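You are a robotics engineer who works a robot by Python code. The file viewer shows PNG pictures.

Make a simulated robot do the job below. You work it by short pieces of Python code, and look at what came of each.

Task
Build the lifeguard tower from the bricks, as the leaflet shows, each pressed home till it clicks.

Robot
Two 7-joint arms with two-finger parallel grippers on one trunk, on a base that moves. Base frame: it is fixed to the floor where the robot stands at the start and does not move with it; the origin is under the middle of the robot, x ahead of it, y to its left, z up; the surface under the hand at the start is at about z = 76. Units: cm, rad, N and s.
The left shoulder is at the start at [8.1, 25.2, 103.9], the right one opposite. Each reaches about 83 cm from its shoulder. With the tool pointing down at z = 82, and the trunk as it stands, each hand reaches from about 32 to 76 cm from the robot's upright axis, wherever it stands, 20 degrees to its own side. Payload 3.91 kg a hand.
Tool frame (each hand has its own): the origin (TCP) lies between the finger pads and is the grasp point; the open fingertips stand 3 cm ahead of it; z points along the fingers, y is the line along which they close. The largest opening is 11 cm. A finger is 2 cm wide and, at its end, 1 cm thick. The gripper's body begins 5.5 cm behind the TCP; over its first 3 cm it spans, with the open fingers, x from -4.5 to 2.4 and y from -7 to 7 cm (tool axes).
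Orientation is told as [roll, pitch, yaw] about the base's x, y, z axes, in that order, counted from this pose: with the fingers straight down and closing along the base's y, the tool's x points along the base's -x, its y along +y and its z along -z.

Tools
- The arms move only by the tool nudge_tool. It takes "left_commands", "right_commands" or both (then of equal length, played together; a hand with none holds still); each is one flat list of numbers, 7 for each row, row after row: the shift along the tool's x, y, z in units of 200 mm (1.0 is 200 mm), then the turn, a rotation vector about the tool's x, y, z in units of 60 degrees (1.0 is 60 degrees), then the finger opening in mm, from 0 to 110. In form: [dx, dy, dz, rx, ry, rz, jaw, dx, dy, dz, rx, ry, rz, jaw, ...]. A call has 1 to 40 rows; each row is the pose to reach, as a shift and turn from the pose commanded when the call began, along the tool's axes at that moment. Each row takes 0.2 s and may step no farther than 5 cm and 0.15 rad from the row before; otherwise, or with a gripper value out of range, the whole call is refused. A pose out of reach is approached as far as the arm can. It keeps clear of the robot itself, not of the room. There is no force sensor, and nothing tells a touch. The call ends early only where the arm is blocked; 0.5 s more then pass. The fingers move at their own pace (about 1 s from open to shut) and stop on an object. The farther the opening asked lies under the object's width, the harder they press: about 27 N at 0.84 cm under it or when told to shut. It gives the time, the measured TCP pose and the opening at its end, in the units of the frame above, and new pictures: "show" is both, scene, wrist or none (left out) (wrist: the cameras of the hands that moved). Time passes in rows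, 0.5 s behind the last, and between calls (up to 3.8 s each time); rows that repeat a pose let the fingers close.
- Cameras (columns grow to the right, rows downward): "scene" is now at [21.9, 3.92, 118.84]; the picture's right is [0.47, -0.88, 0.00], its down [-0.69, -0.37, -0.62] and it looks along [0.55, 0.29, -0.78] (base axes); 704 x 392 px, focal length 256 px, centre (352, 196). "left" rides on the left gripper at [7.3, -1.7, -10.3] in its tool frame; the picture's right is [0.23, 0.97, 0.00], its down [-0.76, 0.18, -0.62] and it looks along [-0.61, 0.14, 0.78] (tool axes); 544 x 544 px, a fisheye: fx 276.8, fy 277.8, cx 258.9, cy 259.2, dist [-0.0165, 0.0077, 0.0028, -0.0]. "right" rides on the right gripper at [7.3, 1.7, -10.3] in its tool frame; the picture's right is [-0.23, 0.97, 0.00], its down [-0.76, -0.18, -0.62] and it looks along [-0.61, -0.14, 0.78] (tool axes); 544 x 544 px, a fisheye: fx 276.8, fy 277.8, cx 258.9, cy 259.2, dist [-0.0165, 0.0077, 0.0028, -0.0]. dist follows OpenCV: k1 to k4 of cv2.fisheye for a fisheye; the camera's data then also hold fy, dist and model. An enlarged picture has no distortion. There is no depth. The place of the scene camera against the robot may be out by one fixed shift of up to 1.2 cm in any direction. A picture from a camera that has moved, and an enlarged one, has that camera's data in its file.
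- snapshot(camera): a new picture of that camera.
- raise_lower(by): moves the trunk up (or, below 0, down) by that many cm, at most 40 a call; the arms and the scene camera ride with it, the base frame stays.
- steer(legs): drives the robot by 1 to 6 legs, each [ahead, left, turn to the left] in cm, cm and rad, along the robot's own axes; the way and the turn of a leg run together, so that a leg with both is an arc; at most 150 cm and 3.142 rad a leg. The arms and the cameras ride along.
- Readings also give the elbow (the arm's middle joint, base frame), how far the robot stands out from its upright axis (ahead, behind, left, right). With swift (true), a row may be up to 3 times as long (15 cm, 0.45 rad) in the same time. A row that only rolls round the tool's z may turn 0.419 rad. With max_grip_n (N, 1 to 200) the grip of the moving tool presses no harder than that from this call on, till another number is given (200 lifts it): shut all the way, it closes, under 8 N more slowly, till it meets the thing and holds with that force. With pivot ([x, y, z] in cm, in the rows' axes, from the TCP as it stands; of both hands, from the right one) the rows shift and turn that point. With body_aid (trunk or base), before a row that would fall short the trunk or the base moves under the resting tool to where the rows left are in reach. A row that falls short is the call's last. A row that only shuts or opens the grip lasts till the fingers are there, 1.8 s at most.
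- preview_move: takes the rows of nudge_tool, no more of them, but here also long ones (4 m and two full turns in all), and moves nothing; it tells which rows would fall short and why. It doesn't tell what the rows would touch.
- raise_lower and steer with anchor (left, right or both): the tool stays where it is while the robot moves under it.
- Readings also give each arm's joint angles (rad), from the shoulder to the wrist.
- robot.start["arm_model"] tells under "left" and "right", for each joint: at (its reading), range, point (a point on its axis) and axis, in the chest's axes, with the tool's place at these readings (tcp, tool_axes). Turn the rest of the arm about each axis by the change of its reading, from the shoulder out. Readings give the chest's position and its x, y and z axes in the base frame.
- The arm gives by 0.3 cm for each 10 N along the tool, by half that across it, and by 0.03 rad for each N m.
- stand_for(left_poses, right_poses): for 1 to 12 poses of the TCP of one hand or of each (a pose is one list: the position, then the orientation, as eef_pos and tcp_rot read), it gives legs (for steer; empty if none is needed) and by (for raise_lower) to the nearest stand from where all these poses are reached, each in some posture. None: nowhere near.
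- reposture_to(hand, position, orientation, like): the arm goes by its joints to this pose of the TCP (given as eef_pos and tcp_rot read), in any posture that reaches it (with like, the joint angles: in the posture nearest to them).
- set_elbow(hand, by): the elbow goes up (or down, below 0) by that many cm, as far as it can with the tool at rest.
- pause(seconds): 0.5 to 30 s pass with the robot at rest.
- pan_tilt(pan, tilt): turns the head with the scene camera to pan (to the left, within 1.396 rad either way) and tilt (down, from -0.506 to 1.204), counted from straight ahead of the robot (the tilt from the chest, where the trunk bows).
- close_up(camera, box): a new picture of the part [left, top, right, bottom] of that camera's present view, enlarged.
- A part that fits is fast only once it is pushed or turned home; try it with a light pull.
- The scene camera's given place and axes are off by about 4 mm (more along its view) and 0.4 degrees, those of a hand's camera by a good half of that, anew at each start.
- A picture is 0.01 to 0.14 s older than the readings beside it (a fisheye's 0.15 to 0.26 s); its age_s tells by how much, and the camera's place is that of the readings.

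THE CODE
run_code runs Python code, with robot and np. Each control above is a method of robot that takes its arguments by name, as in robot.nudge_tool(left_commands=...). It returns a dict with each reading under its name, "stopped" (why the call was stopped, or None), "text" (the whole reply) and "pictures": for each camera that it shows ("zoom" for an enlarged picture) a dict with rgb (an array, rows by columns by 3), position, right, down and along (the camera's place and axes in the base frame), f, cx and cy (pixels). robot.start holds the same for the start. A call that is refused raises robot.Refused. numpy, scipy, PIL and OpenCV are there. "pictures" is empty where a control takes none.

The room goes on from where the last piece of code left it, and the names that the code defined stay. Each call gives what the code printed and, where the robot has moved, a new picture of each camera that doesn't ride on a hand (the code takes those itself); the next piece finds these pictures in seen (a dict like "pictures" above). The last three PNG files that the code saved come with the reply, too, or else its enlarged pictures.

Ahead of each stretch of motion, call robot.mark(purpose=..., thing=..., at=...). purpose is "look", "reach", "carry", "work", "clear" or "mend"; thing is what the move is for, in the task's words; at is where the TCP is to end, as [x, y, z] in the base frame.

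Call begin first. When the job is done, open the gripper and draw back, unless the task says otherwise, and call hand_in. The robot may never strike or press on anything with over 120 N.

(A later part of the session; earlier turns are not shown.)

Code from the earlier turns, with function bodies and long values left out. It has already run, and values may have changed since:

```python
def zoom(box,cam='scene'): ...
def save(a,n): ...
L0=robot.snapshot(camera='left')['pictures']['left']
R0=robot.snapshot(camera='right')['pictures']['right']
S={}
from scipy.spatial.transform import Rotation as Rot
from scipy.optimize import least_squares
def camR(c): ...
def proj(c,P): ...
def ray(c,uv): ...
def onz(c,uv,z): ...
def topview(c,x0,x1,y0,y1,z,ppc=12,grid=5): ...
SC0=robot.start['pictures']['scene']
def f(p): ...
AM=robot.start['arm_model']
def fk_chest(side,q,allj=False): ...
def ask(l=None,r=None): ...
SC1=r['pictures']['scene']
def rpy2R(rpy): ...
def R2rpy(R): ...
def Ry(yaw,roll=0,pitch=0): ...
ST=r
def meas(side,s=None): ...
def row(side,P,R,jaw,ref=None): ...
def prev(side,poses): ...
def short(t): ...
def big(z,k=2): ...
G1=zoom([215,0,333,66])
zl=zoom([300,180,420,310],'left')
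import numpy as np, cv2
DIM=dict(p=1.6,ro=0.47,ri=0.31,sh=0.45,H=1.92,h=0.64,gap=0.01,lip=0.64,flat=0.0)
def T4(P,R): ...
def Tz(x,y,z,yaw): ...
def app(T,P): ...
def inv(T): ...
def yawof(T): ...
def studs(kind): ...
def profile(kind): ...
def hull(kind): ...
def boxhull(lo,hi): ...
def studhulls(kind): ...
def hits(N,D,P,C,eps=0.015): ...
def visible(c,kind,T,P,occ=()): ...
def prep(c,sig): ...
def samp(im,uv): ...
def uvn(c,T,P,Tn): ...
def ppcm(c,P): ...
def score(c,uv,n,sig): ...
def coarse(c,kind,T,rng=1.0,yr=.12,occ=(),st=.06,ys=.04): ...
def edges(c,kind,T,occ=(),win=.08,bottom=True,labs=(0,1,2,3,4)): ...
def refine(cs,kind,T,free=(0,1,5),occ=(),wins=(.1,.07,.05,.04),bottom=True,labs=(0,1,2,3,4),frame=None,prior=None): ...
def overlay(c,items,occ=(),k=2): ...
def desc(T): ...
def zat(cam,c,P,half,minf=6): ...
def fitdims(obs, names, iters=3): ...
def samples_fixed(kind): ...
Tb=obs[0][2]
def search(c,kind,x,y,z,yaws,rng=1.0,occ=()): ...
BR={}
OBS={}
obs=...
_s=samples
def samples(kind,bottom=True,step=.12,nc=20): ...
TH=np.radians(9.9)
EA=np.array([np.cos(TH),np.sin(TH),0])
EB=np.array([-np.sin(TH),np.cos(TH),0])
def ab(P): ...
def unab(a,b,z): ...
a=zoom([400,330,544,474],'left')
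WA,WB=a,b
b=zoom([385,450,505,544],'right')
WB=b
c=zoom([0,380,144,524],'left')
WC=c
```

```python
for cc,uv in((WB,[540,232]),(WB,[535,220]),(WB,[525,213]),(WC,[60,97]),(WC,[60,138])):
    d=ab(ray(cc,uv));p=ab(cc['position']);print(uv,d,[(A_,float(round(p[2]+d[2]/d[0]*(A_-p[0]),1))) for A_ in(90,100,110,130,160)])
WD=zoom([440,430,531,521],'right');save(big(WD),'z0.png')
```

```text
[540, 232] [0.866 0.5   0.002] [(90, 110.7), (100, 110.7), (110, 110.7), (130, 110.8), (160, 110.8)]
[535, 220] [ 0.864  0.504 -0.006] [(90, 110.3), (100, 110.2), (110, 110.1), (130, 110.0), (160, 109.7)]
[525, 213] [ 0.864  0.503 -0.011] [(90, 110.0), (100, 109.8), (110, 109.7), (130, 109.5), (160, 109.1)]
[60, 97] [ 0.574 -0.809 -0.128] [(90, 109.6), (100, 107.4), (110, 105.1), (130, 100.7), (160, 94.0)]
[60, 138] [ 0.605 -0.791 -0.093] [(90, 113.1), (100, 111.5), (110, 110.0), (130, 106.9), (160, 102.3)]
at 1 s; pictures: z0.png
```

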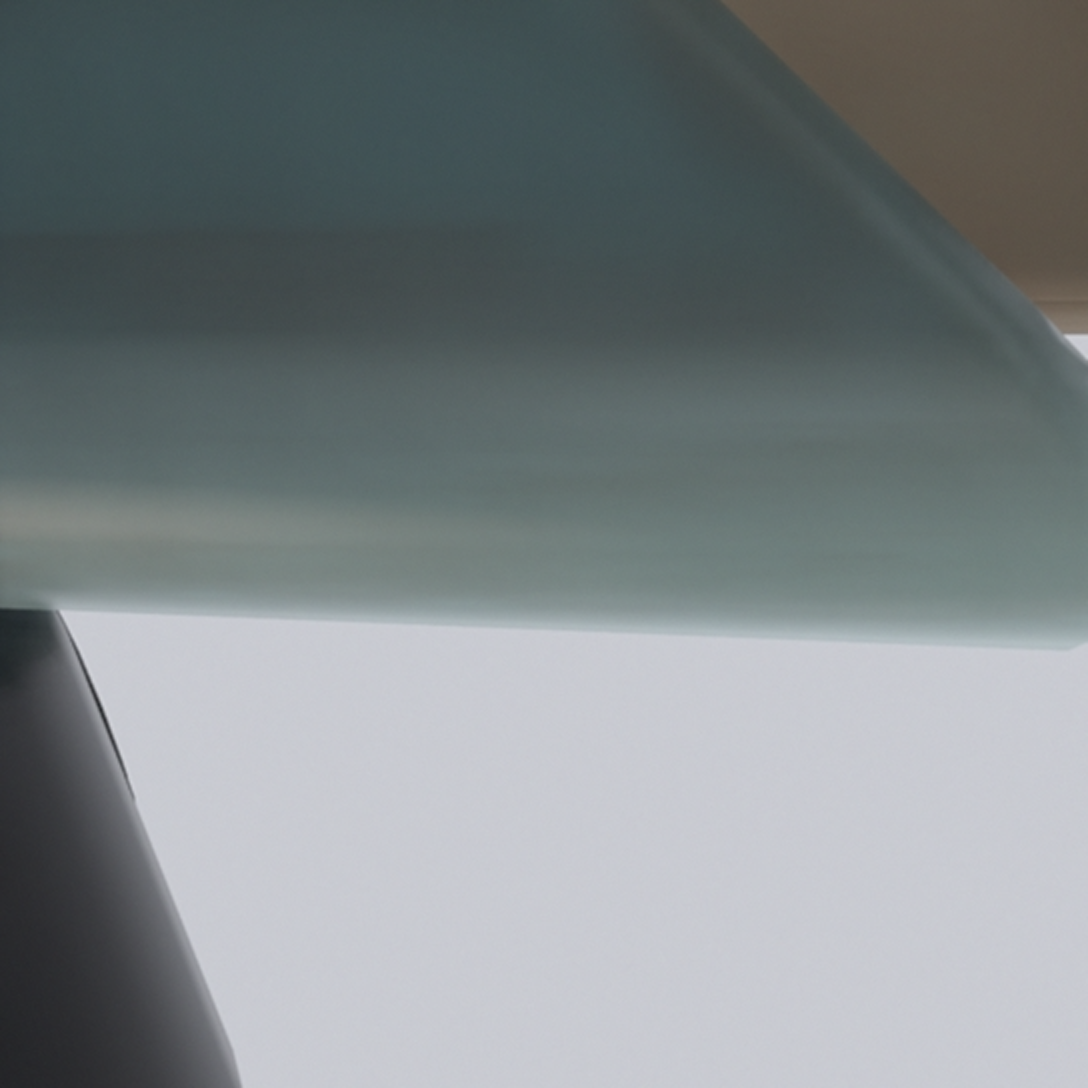

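```python
RNG=np.array(AM['left']['range'])
def chestT(s=None):
    s=s or ST; return T4(s['chest position'],np.array(s['chest axes']).T)
CH0=chestT(robot.start)
def fk(side,q,CH):
    P,T,pts,ax=fk_chest(side,q,True); return app(CH,P),CH[:3,:3]@T,app(CH,pts)
def ik(side,P,R,q0,CH,ez=None,w=.02):
    def f(q):
        p,T,pts=fk(side,q,CH); r=[p-P,20*Rot.from_matrix(T.T@R).as_rotvec(),w*(q-q0)]
        if ez is not None: r.append([.05*(pts[3][2]-ez)])
        return np.concatenate(r)
    s=least_squares(f,np.clip(q0,RNG[:,0]+.02,RNG[:,1]-.02),bounds=(RNG[:,0]+.01,RNG[:,1]-.01)); return s.x,np.linalg.norm(s.fun[:6])
BASE=unab(9.5,21,0); CHn=Tz(BASE[0],BASE[1],0,TH)@CH0
qL=np.array(ST['left_joint angles'])
for P,yaw in(([37.3,48.4,90],-139.3),([37.3,48.4,90],40.7),([42.3,22.4,80],-101),([42.3,22.4,80],79),([45,33,80],-11),([43,68,80],-4),([43,68,80],-94),([44,30,95],-101)):
  for ez in(100,112):
    q,e=ik('left',np.array(P),Ry(np.radians(yaw)),np.array([2.2,.6,1.2,1.5,1.6,-1.8,0]),CHn,ez); print(P,yaw,ez,q,round(e,2),ab(fk('left',q,CHn)[2][3]))
print(ST['right_joint angles'])
```

```text
[37.3, 48.4, 90] -139.3 100 [ 1.93   0.888 -1.12   2.419  1.682 -1.858 -1.089] 0.0 [40.446 70.427 99.981]
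[37.3, 48.4, 90] -139.3 112 [ 2.56   0.931 -1.81   2.419  1.794 -1.453 -1.158] 0.0 [ 38.373  71.256 111.966]
[37.3, 48.4, 90] 40.7 100 [ 1.93   0.888 -1.12   2.419  1.682 -1.858  2.053] 0.0 [40.457 70.416 99.984]
[37.3, 48.4, 90] 40.7 112 [ 2.56   0.93  -1.81   2.419  1.794 -1.452  1.984] 0.0 [ 38.385  71.245 111.97 ]
[42.3, 22.4, 80] -101 100 [ 2.044  0.056 -1.623  1.892  1.445 -1.551 -0.095] 0.0 [50.83  45.185 99.987]
[42.3, 22.4, 80] -101 112 [ 2.437 -0.032 -1.955  1.892  1.733 -1.119 -0.103] 0.0 [ 49.864  42.461 111.978]
[42.3, 22.4, 80] 79 100 [ 1.826  0.047 -1.436  1.889  1.289 -1.78   2.992] 0.1 [49.363 44.914 93.432]
[42.3, 22.4, 80] 79 112 [ 1.874  0.054 -1.475  1.884  1.328 -1.729  2.992] 0.31 [49.802 45.106 94.84 ]
[45, 33, 80] -11 100 [ 2.038  0.372 -1.602  2.02   1.437 -1.552  1.287] 0.0 [49.515 55.611 99.983]
[45, 33, 80] -11 112 [ 2.446  0.276 -2.021  2.02   1.677 -1.124  1.293] 0.0 [ 49.441  52.765 111.977]
[43, 68, 80] -4 100 [ 1.738  1.291 -1.241  2.025  1.437 -1.553  0.473] 0.0 [28.934 77.506 99.955]
[43, 68, 80] -4 112 [ 2.833  1.149 -2.556  2.025  1.663 -1.145  0.482] 0.0 [ 31.045  75.977 111.444]
[43, 68, 80] -94 100 [ 1.738  1.291 -1.241  2.025  1.437 -1.553 -1.098] 0.0 [28.928 77.509 99.956]
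[43, 68, 80] -94 112 [ 2.833  1.149 -2.556  2.025  1.663 -1.145 -1.089] 0.0 [ 31.038  75.982 111.44 ]
[44, 30, 95] -101 100 [ 2.036  0.192 -1.134  1.966  1.619 -1.997 -0.177] 0.0 [ 50.763  49.972 101.156]
[44, 30, 95] -101 112 [ 2.399  0.285 -1.497  1.966  1.84  -1.611 -0.24 ] 0.0 [ 49.437  52.776 111.982]
[2.258, 0.117, -1.227, 1.515, -1.485, 1.93, -1.71]
at 1 s; pictures: none, as the robot has not moved
```

```python
BASE=unab(8.7,21,0); CHn=Tz(BASE[0],BASE[1],0,TH)@CH0
q1,e=ik('left',np.array([37.3,48.4,88]),Ry(np.radians(-139.3)),np.array([2.2,.6,-1.2,2,1.6,-1.8,-1]),CHn,106);print(q1,e)
for t in np.linspace(0,1,11):
    p,T,pts=fk('left',qL+(q1-qL)*t,CHn);print(round(t,1),ab(p),'tool z',ab(T[:,2]),'elbow',ab(pts[3]),'wrist',ab(pts[5]))
d=Rot.from_euler('z',-TH/2).apply(BASE-np.array([0.03,-0.17,0]));print(BASE,d)
```

```text
[ 2.25   0.943 -1.552  2.402  1.676 -1.593 -1.143] 1.8689998898471012e-05
0.0 [ 49.513  65.002 110.426] tool z [-0.001  0.    -1.   ] elbow [ 22.033  75.227 119.819] wrist [ 49.528  64.995 129.425]
0.1 [ 47.7    67.774 107.027] tool z [ 0.004 -0.047 -0.999] elbow [ 19.423  77.064 116.701] wrist [ 47.632  68.66  126.005]
0.2 [ 46.604  68.671 103.035] tool z [ 0.002 -0.108 -0.994] elbow [ 18.03   78.427 113.024] wrist [ 46.565  70.716 121.924]
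0.3 [46.336 67.678 98.999] tool z [-0.005 -0.171 -0.985] elbow [ 17.96   79.275 109.199] wrist [ 46.435  70.932 117.716]
0.4 [46.736 64.993 95.437] tool z [-0.018 -0.226 -0.974] elbow [ 19.187  79.588 105.652] wrist [ 47.084  69.292 113.939]
0.5 [47.438 61.003 92.691] tool z [-0.036 -0.262 -0.964] elbow [ 21.55   79.364 102.779] wrist [ 48.126  65.988 111.011]
0.6 [48.008 56.236 90.851] tool z [-0.055 -0.272 -0.961] elbow [ 24.775  78.625 100.907] wrist [ 49.048  61.404 109.104]
0.7 [48.09  51.301 89.76 ] tool z [-0.068 -0.25  -0.966] elbow [ 28.503  77.408 100.256] wrist [ 49.373  56.06  108.109]
0.8 [47.534 46.814 89.111] tool z [-0.067 -0.196 -0.978] elbow [ 32.336  75.766 100.924] wrist [ 48.799  50.547 107.696]
0.9 [46.43  43.328 88.585] tool z [-0.045 -0.111 -0.993] elbow [ 35.872  73.763 102.884] wrist [ 47.29   45.448 107.445]
1.0 [45.066 41.266 88.   ] tool z [ 0. -0. -1.] elbow [ 38.747  71.467 105.995] wrist [ 45.069  41.269 106.999]
[ 4.96  22.183  0.   ] [ 6.84  21.844  0.   ]
at 1 s; pictures: none, as the robot has not moved
```

```python
robot.mark(purpose='reach',thing='bricks and base plate',at=[37.3,48.4,88])
r=robot.steer(legs=[[6.85,21.85,0.170]]);ST=r;print(r['text']);SC2=r['pictures']['scene']
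save(cv2.resize(SC2['rgb'],None,fx=2,fy=2,interpolation=cv2.INTER_CUBIC),'z0.png')
```

```text
clock: 4.2
left_eef_pos: [37.77, 72.46, 110.35]
left_tcp_rot: [0.001, 0.0, 0.169]
left_width: 10.98
left_joint angles: [0.422, 2.04, 0.59, 1.759, 2.121, -1.838, 0.445]
left_elbow: [9.01, 77.7, 119.76]
right_eef_pos: [52.2, 32.06, 100.15]
right_tcp_rot: [-0.001, 0.001, 0.167]
right_width: 10.99
right_joint angles: [2.258, 0.117, -1.227, 1.515, -1.485, 1.93, -1.71]
right_elbow: [49.56, 3.09, 108.12]
trunk travel left (down, up): [-30.0, 21.4]
robot x, y, heading: [4.83, 22.2, 0.172]
stands out: [52.9, 31.6, 61.8, 33.0]
chest position: [11.26, 23.44, 104.97]
chest axes: [[0.8211, 0.1384, -0.5537], [-0.1664, 0.9861, -0.0003], [0.5459, 0.0923, 0.8327]]
head pan, tilt: [0.0, 1.199]
at 4 s; pictures: scene, z0.png
```

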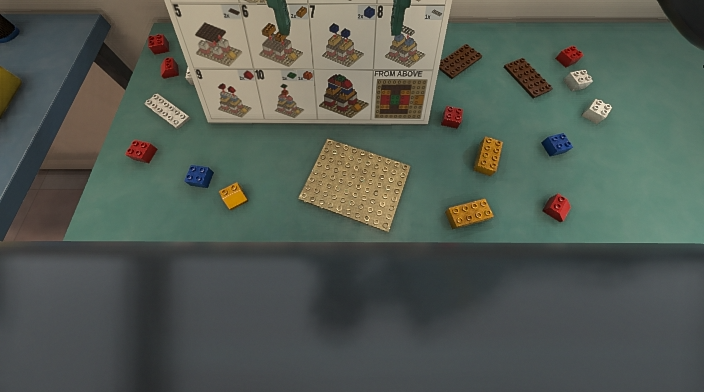

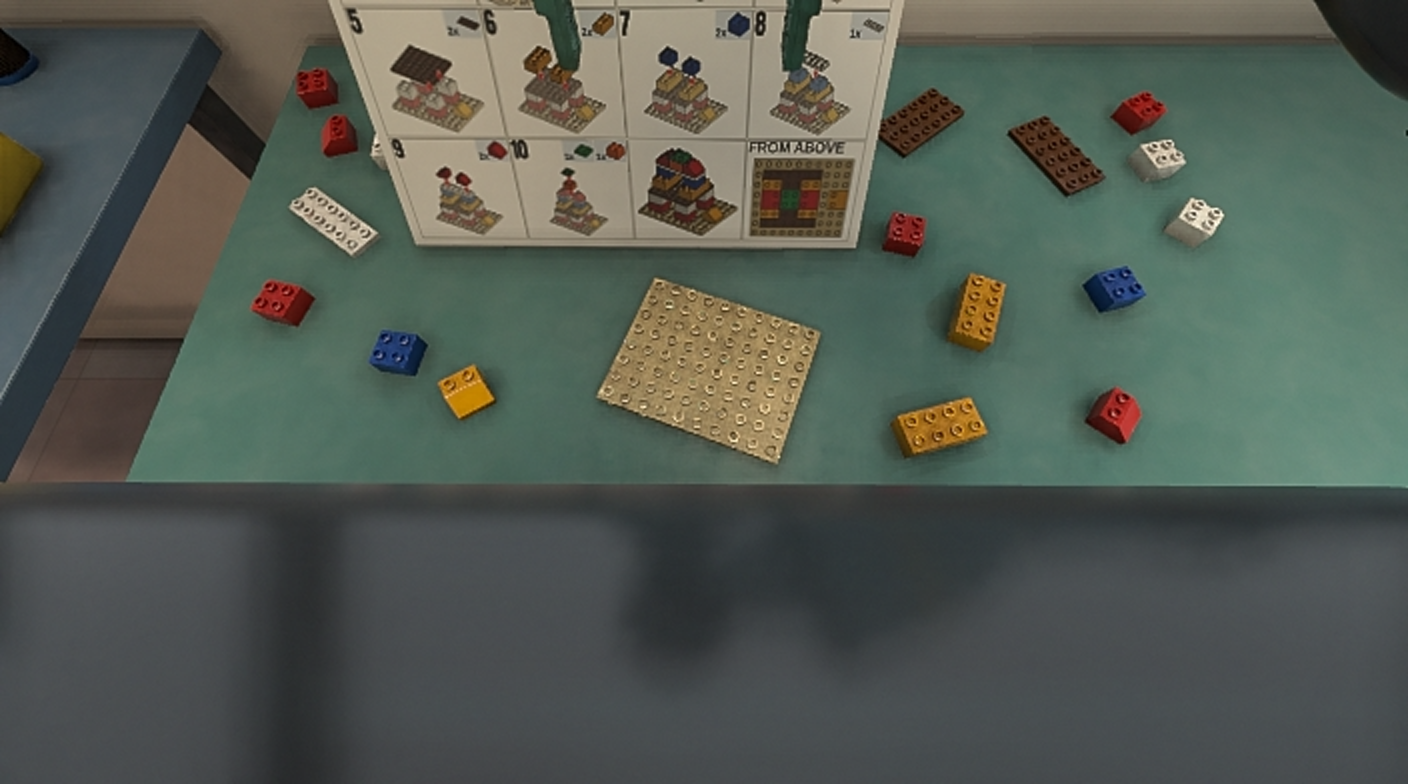

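```python
ST1=ST
L1=robot.snapshot(camera='left')['pictures']['left']; R1=robot.snapshot(camera='right')['pictures']['right']
zl1=zat('left',L1,unab(76,58,77),9); zr1=zat('right',R1,Tb[:3,3],8.5); zlb1=zat('left',L1,Tb[:3,3],8.5)
save(np.hstack([L1['rgb'],R1['rgb']]),'z0.png');save(big(zl1),'z1.png')
T,sc=coarse(zr1,'base',Tz(43.4,28.7,76.5,-1.763),rng=.7,yr=0);T,info=refine(zr1,'base',T,free=(0,1,2,3,4,5),wins=(.12,.1,.1,.07,.05));print('right',desc(T),info,sc);TbR1=T
save(overlay(zr1,[('base',T)]),'z2.png')
T,sc=coarse(zlb1,'base',Tz(43.4,28.7,76.1,-1.763),rng=.7,yr=0);T,info=refine(zlb1,'base',T,free=(0,1,2,3,4,5),wins=(.12,.1,.1,.07,.05));print('left',desc(T),info,sc);TbL1=T
zs=zat('scene',SC2,Tb[:3,3],8.5)
T,sc=coarse(zs,'base',Tz(43.4,28.2,75.76,-1.763),rng=.7,yr=0);T,info=refine(zs,'base',T,free=(0,1,2,3,4,5),wins=(.12,.1,.1,.07,.05));print('scene',desc(T),info,sc);TbS=T
```

```text
right xyz [43.436 28.703 76.561] rp [0.29 0.09] yaw -100.89 {'n': 2373, 'med': 0.0124, 'x': array([ 0.013,  0.043,  0.061,  0.001, -0.005,  0.002])} 0.5815056607251822
left xyz [43.598 28.815 76.274] rp [ 0.36 -0.04] yaw -100.94 {'n': 2380, 'med': 0.0412, 'x': array([-0.066,  0.156,  0.174, -0.002, -0.006,  0.001])} 0.5507179969845957
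scene xyz [43.471 28.186 75.818] rp [-0.26 -0.1 ] yaw -101.26 {'n': 2513, 'med': 0.0089, 'x': array([-0.067, -0.034,  0.058, -0.001,  0.005, -0.004])} 0.5646675196393965
at 4 s; pictures: z0.png, z1.png, z2.png
```

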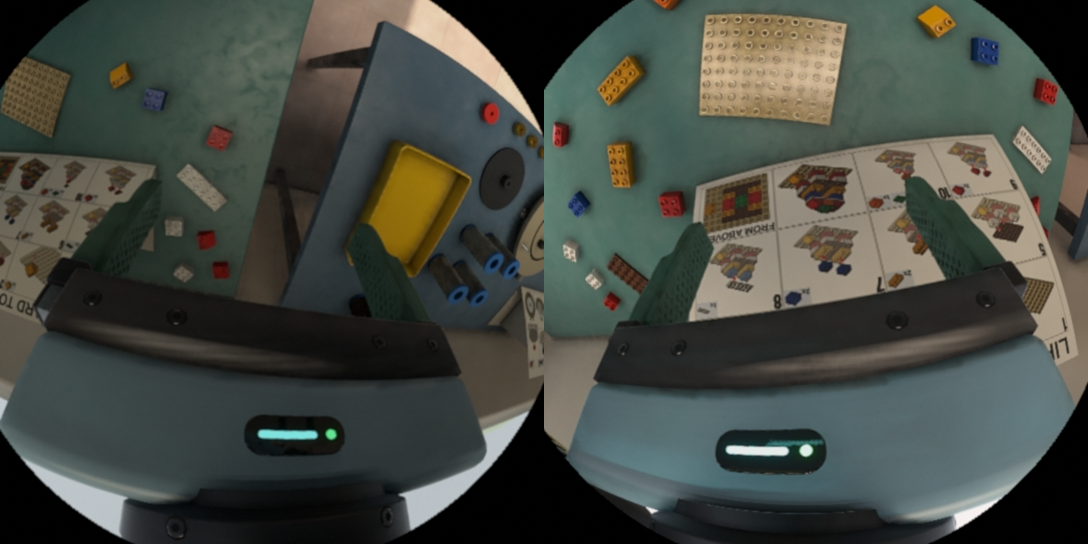

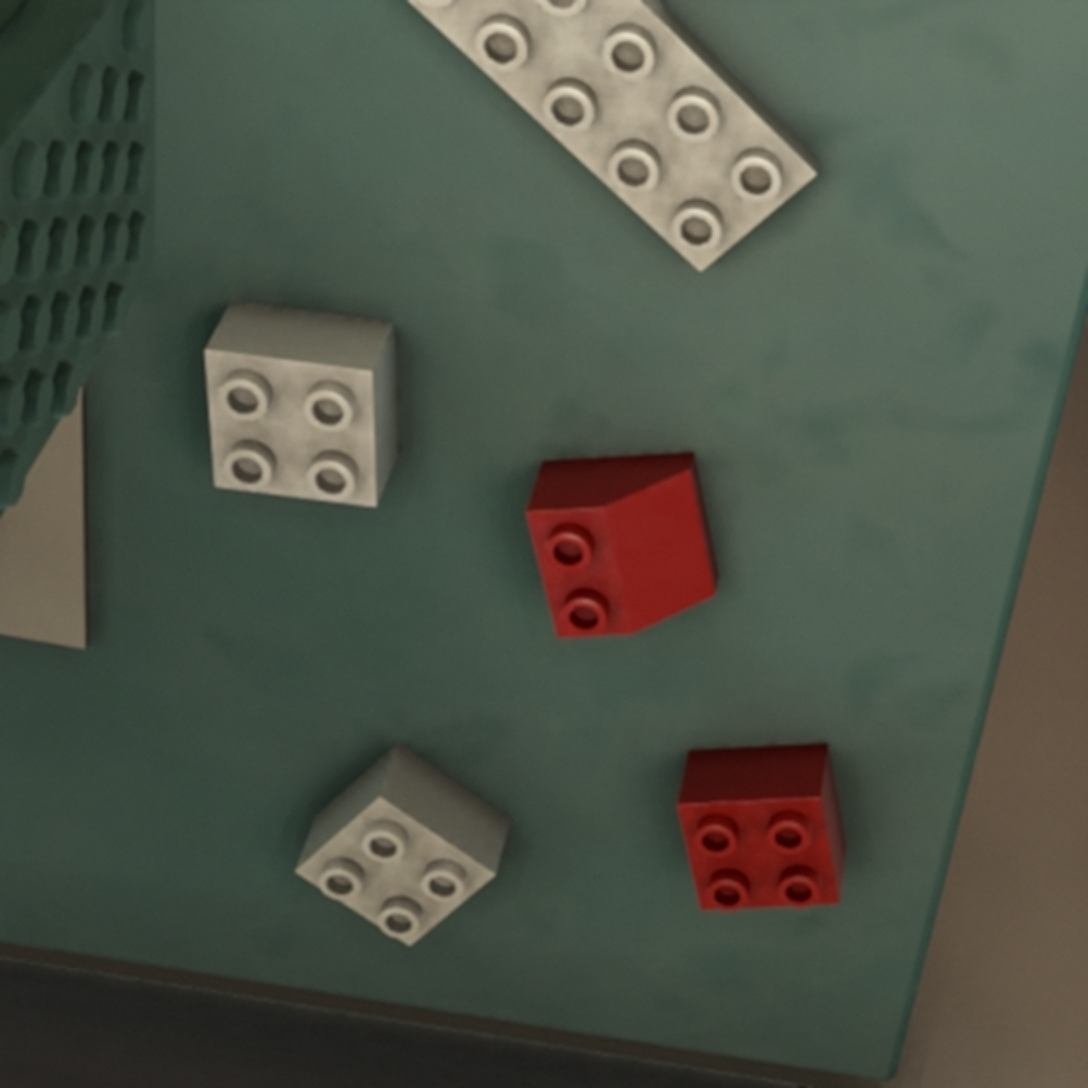

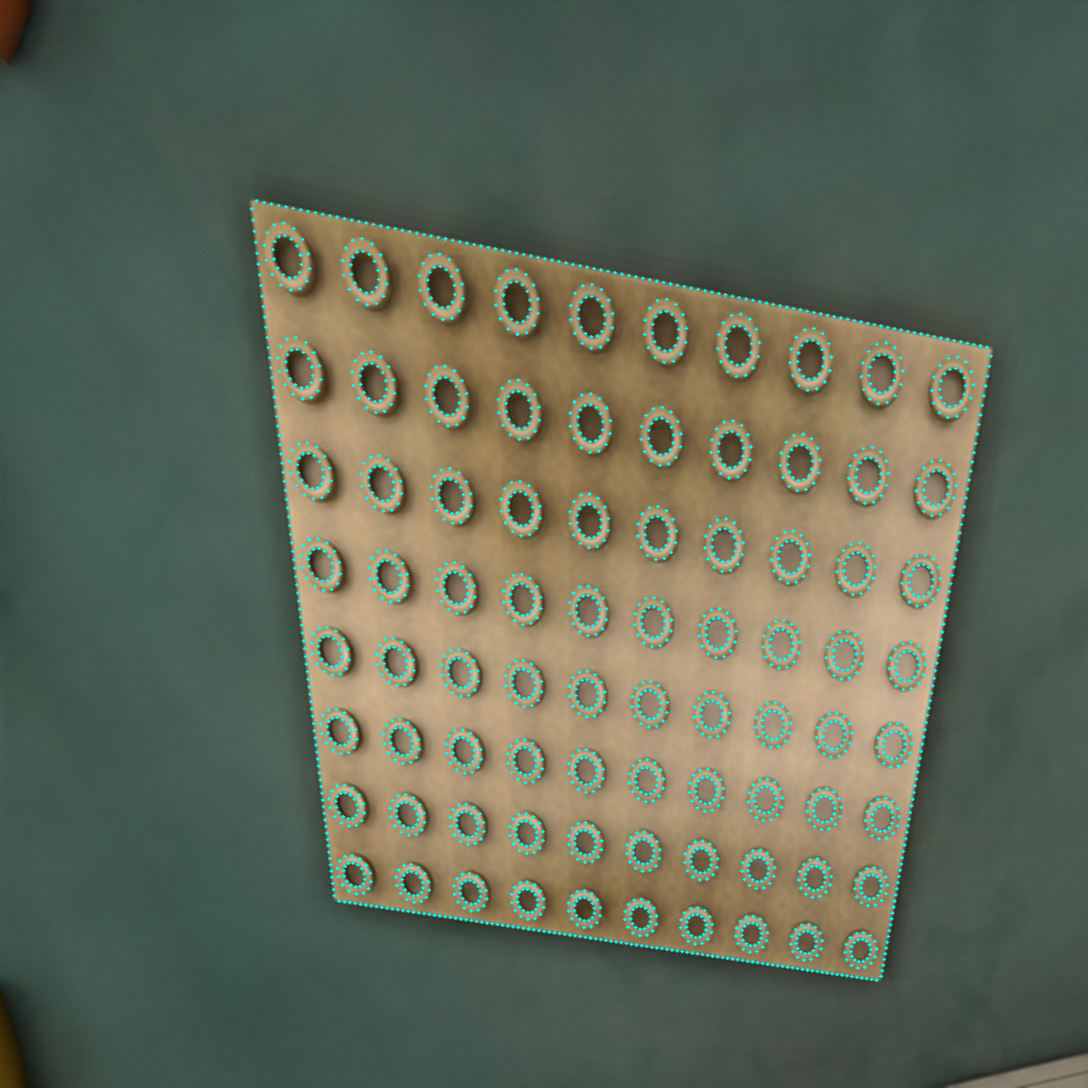

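```python
def camT(c): return T4(c['position'],camR(c).T)
for side,cs in(('left',(L0,L1)),('right',(R0,R1))):
    for c,s in zip(cs,(robot.start,ST1)):
        P,R=meas(side,s);X=inv(T4(P,R))@camT(c);print(side,X[:3,3],Rot.from_matrix(X[:3,:3]).as_rotvec().round(4),c['position'],c['along'].round(4), c['right'].round(4))
        p,T,_=fk(side,s[side+'_joint angles'],chestT(s));X=inv(T4(p,T))@camT(c);print('   fk',X[:3,3],Rot.from_matrix(X[:3,:3]).as_rotvec().round(4))
for nm,c,kind,uv,yws,z in [('whiteL1',zl1,'b22',(288/2,438/2),range(-45,45,5),76.2),('whiteL2',zl1,'b22',(392/2,882/2),range(-45,45,5),76.2),('slopeL',zl1,'slope',(615/2,575/2),range(90,140,5),76.2),('redL2',zl1,'b22',(758/2,862/2),range(-45,45,5),76.2)]:
    p=onz(c,uv,z+profile(kind)[2]+.4); T,sc=search(c,kind,p[0],p[1],z,np.radians(list(yws)),rng=1.0); T,info=refine(c,kind,T,labs=(0,1,2)); print(nm,desc(T),round(sc,2),info['med'],ab(T[:3,3])); BR[nm]=[kind,T]
save(overlay(zl1,[BR[n] for n in('whiteL1','whiteL2','plateW','slopeL','redL2')]),'z0.png')
print('corner',ab(onz(zl1,[890/2,1075/2],76.2)),'foot',ab(onz(zl1,[[87/2,648/2],[82/2,390/2]],76.35)))
```

```text
left [  7.438  -1.778 -10.188] [-0.569 -0.449  1.286] [ 33.37  42.09 120.72] [ 0.607  0.142 -0.782] [-0.228  0.974  0.   ]
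   fk [  7.452  -1.9   -10.29 ] [-0.568 -0.451  1.288]
left [  7.343  -1.882 -10.382] [-0.566 -0.452  1.288] [ 30.85  69.36 120.73] [ 0.576  0.24  -0.782] [-0.387  0.922 -0.001]
   fk [  7.364  -1.875 -10.366] [-0.568 -0.452  1.288]
right [  7.33    1.77  -10.188] [-0.478 -0.602  1.722] [ 40.83   3.47 110.62] [ 0.607 -0.141 -0.782] [0.226 0.974 0.   ]
   fk [  7.408   1.675 -10.321] [-0.479 -0.601  1.722]
right [  7.341   1.682 -10.464] [-0.48  -0.601  1.722] [ 44.69  32.51 110.62] [ 0.622 -0.037 -0.782] [0.06  0.998 0.   ]
   fk [  7.263   1.686 -10.377] [-0.479 -0.601  1.721]
whiteL1 xyz [61.692 64.881 76.2  ] rp [0. 0.] yaw 13.98 0.69 0.0103 [71.928 53.308 76.2  ]
whiteL2 xyz [72.354 69.325 76.2  ] rp [0. 0.] yaw -23.63 0.63 0.0153 [83.196 55.852 76.2  ]
slopeL xyz [62.485 71.657 76.2  ] rp [0. 0.] yaw 116.63 0.62 0.0094 [73.874 59.847 76.2  ]
redL2 xyz [68.685 76.619 76.2  ] rp [0. 0.] yaw 26.69 0.65 0.0107 [80.836 63.669 76.2  ]
corner [89.091 67.863 76.2  ] foot [[79.751 48.741 76.35 ]
 [73.128 48.78  76.35 ]]
at 4 s; pictures: z0.png
```

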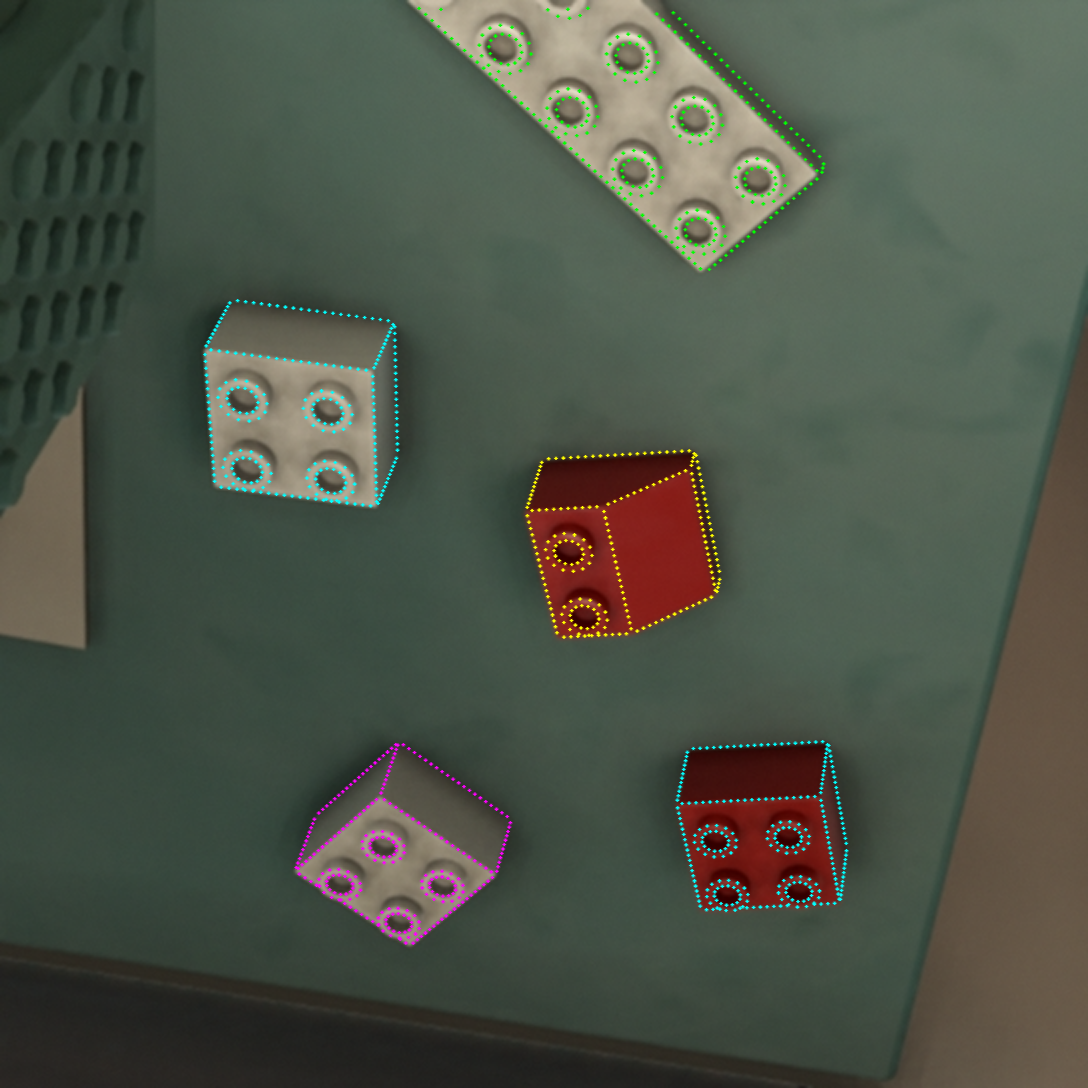

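```python
def mkX(sg):
    rt=np.array([.2271*sg,.9739,0]);al=np.array([-.6069,.1415*sg,.7821]);rt/=np.linalg.norm(rt);al-=rt*(al@rt);al/=np.linalg.norm(al)
    return T4([7.33,-1.71*sg,-10.3],np.c_[rt,np.cross(al,rt),al])
XN={'left':mkX(1),'right':mkX(-1)}
def toolT(side,c): return camT(c)@inv(XN[side])
def tdesc(T): return f'{T[:3,3].round(3)} rpy {np.degrees(R2rpy(T[:3,:3])).round(2)}'
for side,cs in(('left',(L0,L1)),('right',(R0,R1))):
    for c in cs: print(side,tdesc(toolT(side,c)))
# base-frame estimates of the bricks
ZT=76.3
for n in('slopeY','blueL','redR1','yel1','yel2','slopeR','blueR','whiteR1','whiteR2','redR2','brown1','brown2','green','orange'):
    BR[n][1]=Tz(0,0.5,ZT-75.76,0)@BR[n][1]
for n in('whiteL1','whiteL2','plateW','slopeL','redL2'): BR[n][1][2,3]=ZT
BR['redL1'][1]=Tz(43,67.6,ZT,np.radians(-4.3))
robot.mark(purpose='reach',thing='yellow slope brick',at=[37.6,48.7,80])
r=robot.reposture_to(hand='left',position=[37.65,48.7,87.0],orientation=[0,0,float(np.radians(-139.2))],like=[float(x) for x in q1]);ST=r;print(r['text'])
L2=robot.snapshot(camera='left')['pictures']['left'];print(tdesc(toolT('left',L2)))
save(big(L2),'z0.png')
```

```text
left [ 40.704  43.812 110.425] rpy [ 0.02 -0.03  0.06]
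left [ 37.802  72.265 110.436] rpy [-0.04 -0.05  9.62]
right [ 48.156   1.773 100.315] rpy [0.03 0.03 0.06]
right [ 52.196  32.062 100.314] rpy [0.02 0.04 9.7 ]
clock: 8.7
left_eef_pos: [37.75, 48.65, 87.05]
left_tcp_rot: [-0.003, 0.001, -2.429]
left_width: 10.98
left_joint angles: [2.196, 0.951, -1.525, 2.396, 1.641, -1.609, -1.148]
left_elbow: [25.91, 77.35, 104.47]
right_eef_pos: [52.22, 32.05, 100.15]
right_tcp_rot: [0.001, 0.001, 0.167]
right_width: 10.99
right_joint angles: [2.262, 0.117, -1.225, 1.513, -1.484, 1.932, -1.71]
right_elbow: [49.8, 3.13, 108.41]
trunk travel left (down, up): [-30.0, 21.4]
robot x, y, heading: [4.84, 22.22, 0.172]
stands out: [52.9, 31.6, 57.0, 33.0]
chest position: [11.41, 23.4, 104.84]
chest axes: [[0.8204, 0.1385, -0.5547], [-0.1664, 0.9861, 0.0001], [0.547, 0.0922, 0.832]]
head pan, tilt: [0.0, 1.199]
[37.633 48.587 86.949] rpy [  -0.2     0.04 -139.18]
at 9 s; pictures: scene, z0.png
```

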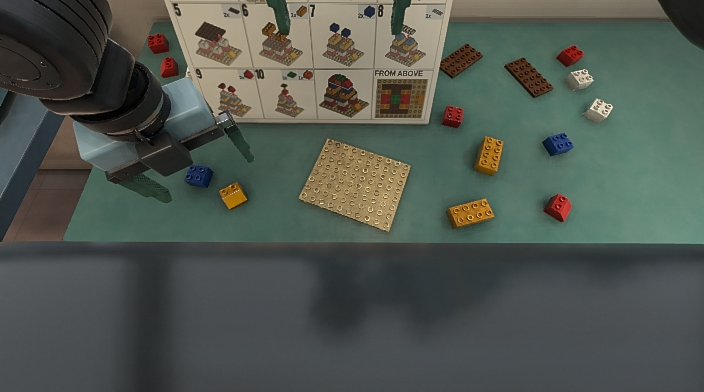

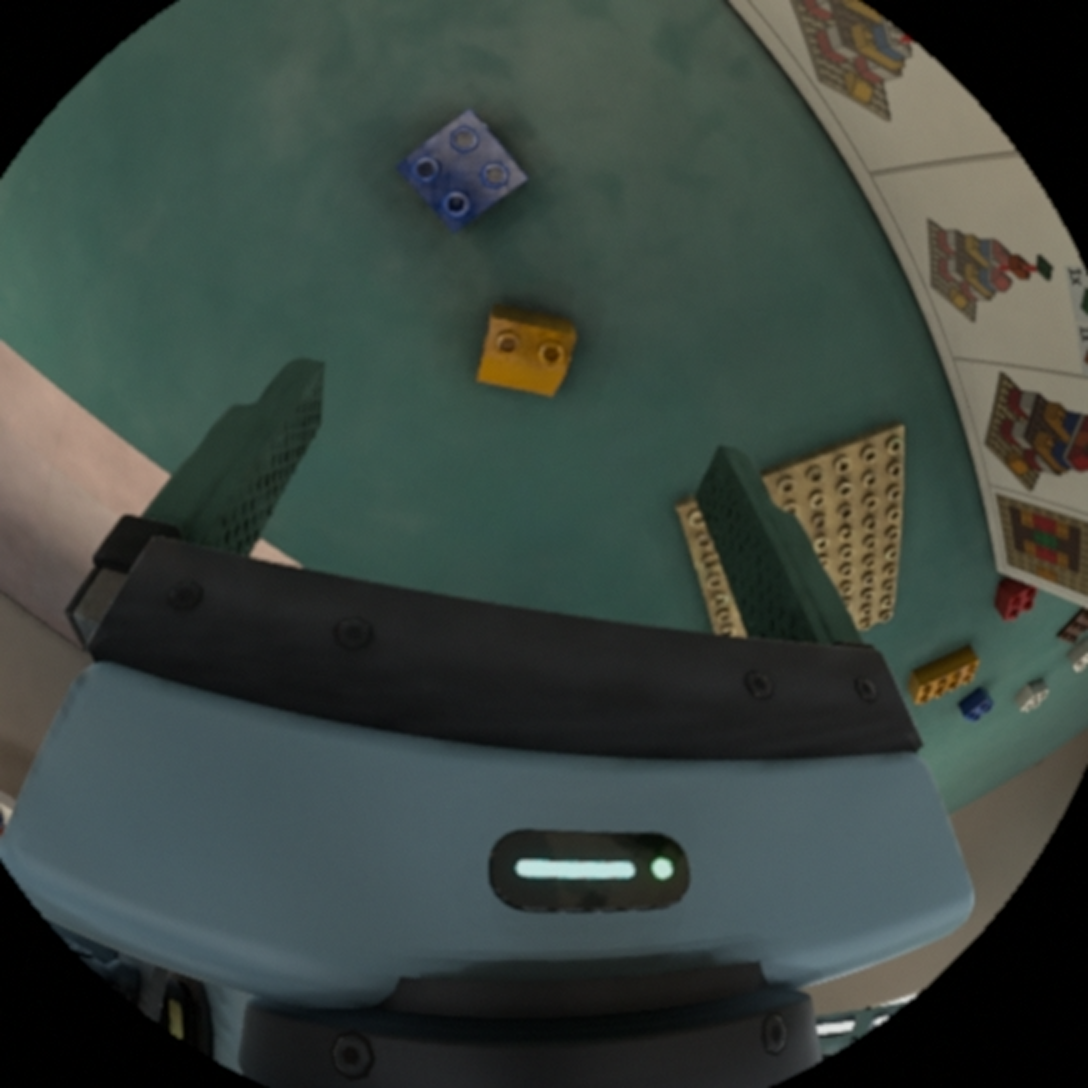

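```python
DX={'left':np.eye(4),'right':np.eye(4)}   # correction of the camera, in the tool frame
def cal(side,c):
    """picture with calibrated camera pose"""
    Tt=c.get('tool'); 
    if Tt is None: Tt=toolT(side,c)
    Tc=Tt@DX[side]@XN[side]; o={k:v for k,v in c.items()}
    o.update(position=Tc[:3,3],right=Tc[:3,0],down=Tc[:3,1],along=Tc[:3,2],tool=Tt,side=side); return o
def handocc(Tt,w):
    o=[]
    for sg in(1,-1):
        for (x,t,z0,z1) in((1.0,1.0,-.2,3.0),(1.05,1.75,-5.6,.2)):
            ys=sorted([sg*w/2,sg*(w/2+t)]); o.append((boxhull([-x,ys[0],z0],[x,ys[1],z1]),Tt))
    o.append((boxhull([-4.5,-7.3,-13],[2.4,7.3,-5.5]),Tt)); return o
def hz(side,c,P,half): return cal(side,zat(side,c,P,half))
OB=[]  # (side, picture without pixels, name, kind, edges)
def keep(z,name,kind,T,occ=(),bottom=True):
    e=edges(z,kind,T,occ,.05,bottom); i=np.arange(len(e[0]));
    if len(i)>350: i=np.random.RandomState(1).choice(i,350,replace=False)
    OB.append((z['side'],{k:v for k,v in z.items() if k!='rgb' and not isinstance(k,tuple)},name,kind,[a[i] for a in e]))
c=cal('left',L2);occ=handocc(c['tool'],10.98);ims=[]
BR['base']=['base',Tz(43.55,28.7,ZT,np.radians(-101))]
for n,half in(('slopeY',2.6),('blueL',2.6),('base',8),('redL1',2.6)):
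    kind,T=BR[n];z=hz('left',L2,app(T,[0,0,1]),half);T,sc=coarse(z,kind,T,rng=.7,yr=.04 if n!='base' else 0,occ=occ)
    T,info=refine(z,kind,T,free=(0,1,2,5),occ=occ,wins=(.12,.1,.07,.05,.04));print(n,desc(T),round(sc,2),info);ims.append(overlay(z,[(kind,T)],occ,k=1));globals()['f_'+n]=(z,T)
save(np.vstack([np.hstack(ims[:2]),np.hstack(ims[2:])]),'z0.png')
Tt=c['tool']
FA=hz('left',L2,app(Tt,[0,5.8,2.3]),1.2);FB=hz('left',L2,app(Tt,[0,-5.8,2.3]),1.2)
def drawfinger(z,w,k=1):
    im=cv2.resize(z['rgb'],None,fx=k,fy=k,interpolation=cv2.INTER_CUBIC)
    for sg in(1,-1):
        for x in(-1,1):
            for t in np.linspace(0,3,16): u=proj(z,app(z['tool'],[x,sg*w/2,t]))*k;cv2.circle(im,(int(u[0]),int(u[1])),1,(255,255,0),-1)
        for x in np.linspace(-1,1,11): u=proj(z,app(z['tool'],[x,sg*w/2,3]))*k;cv2.circle(im,(int(u[0]),int(u[1])),1,(255,0,0),-1)
        for t in np.linspace(0,1,6): u=proj(z,app(z['tool'],[1,sg*(w/2+t),3]))*k;cv2.circle(im,(int(u[0]),int(u[1])),1,(0,255,255),-1)
    return im
save(np.hstack([drawfinger(FB,10.98),drawfinger(FA,10.98)]),'z1.png')
save(big(zoom([60,50,300,215])),'z2.png')
```

```text
slopeY xyz [37.518 48.037 76.146] rp [0. 0.] yaw -138.95 0.7 {'n': 299, 'med': 0.005, 'x': array([-0.019, -0.031, -0.154,  0.006])}
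blueL xyz [40.043 55.128 75.994] rp [0. 0.] yaw 1.10 0.65 {'n': 300, 'med': 0.0107, 'x': array([-0.016,  0.027, -0.306,  0.001])}
base xyz [43.577 28.697 76.297] rp [0. 0.] yaw -101.49 0.48 {'n': 898, 'med': 0.0155, 'x': array([ 0.006,  0.037, -0.003, -0.009])}
Traceback (most recent call last):
  File "code26", line 24, in <module>
    kind,T=BR[n];z=hz('left',L2,app(T,[0,0,1]),half);T,sc=coarse(z,kind,T,rng=.7,yr=.04 if n!='base' else 0,occ=occ)
                                                          ~~~~~~^^^^^^^^^^^^^^^^^^^^^^^^^^^^^^^^^^^^^^^^^^^^^^^^^^^^
cv2.error: OpenCV(4.12.0) /io/opencv/modules/imgproc/src/imgwarp.cpp:1703: error: (-215:Assertion failed) !_map1.empty() in function 'remap'
at 9 s; pictures: 110_zoom.png, 111_zoom.png, 112_zoom.png
```

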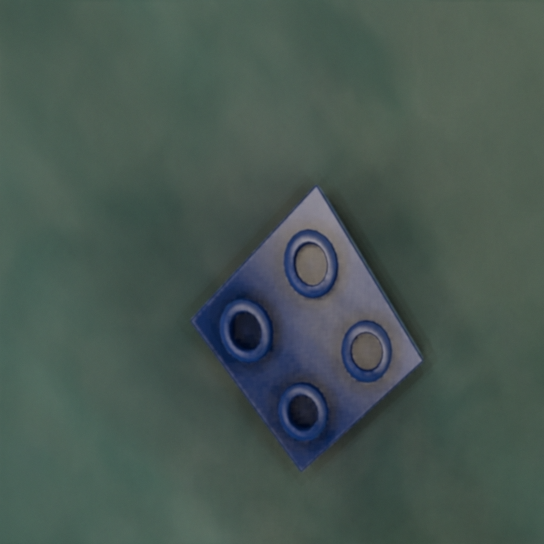

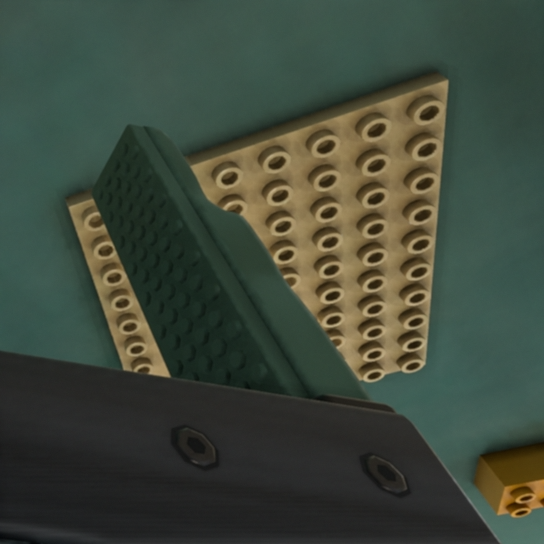

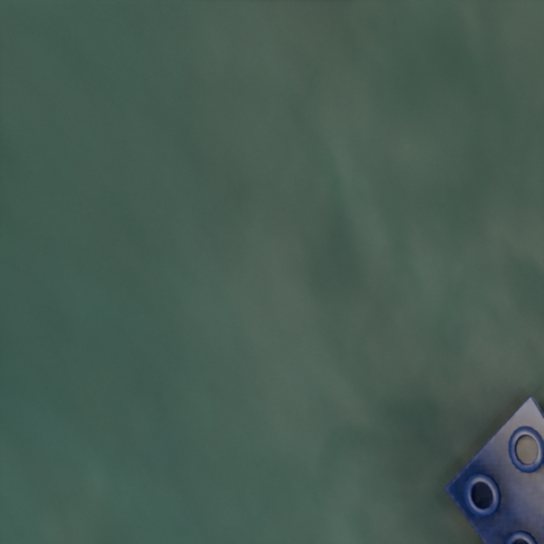

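```python
save(np.hstack(ims[:3]),'z0.png')
Tt=c['tool']
FA=hz('left',L2,app(Tt,[0,5.8,2.3]),1.2);FB=hz('left',L2,app(Tt,[0,-5.8,2.3]),1.2)
def drawfinger(z,w,k=1):
    im=cv2.resize(z['rgb'],None,fx=k,fy=k,interpolation=cv2.INTER_CUBIC)
    im=(255*(im/255.)**.7).astype(np.uint8)
    for sg in(1,-1):
        for x in(-1,1):
            for t in np.linspace(0,3,16): u=proj(z,app(z['tool'],[x,sg*w/2,t]))*k;cv2.circle(im,(int(u[0]),int(u[1])),1,(255,255,0),-1)
        for x in np.linspace(-1,1,11): u=proj(z,app(z['tool'],[x,sg*w/2,3]))*k;cv2.circle(im,(int(u[0]),int(u[1])),1,(255,0,0),-1)
        for t in np.linspace(0,1,6): u=proj(z,app(z['tool'],[1,sg*(w/2+t),3]))*k;cv2.circle(im,(int(u[0]),int(u[1])),1,(0,255,255),-1)
    return im
save(np.hstack([drawfinger(FB,10.98),drawfinger(FA,10.98)]),'z1.png')
HB=zoom([60,50,300,215]);save(big(HB),'z2.png')
```

```text
at 9 s; pictures: z0.png, z1.png, z2.png
```

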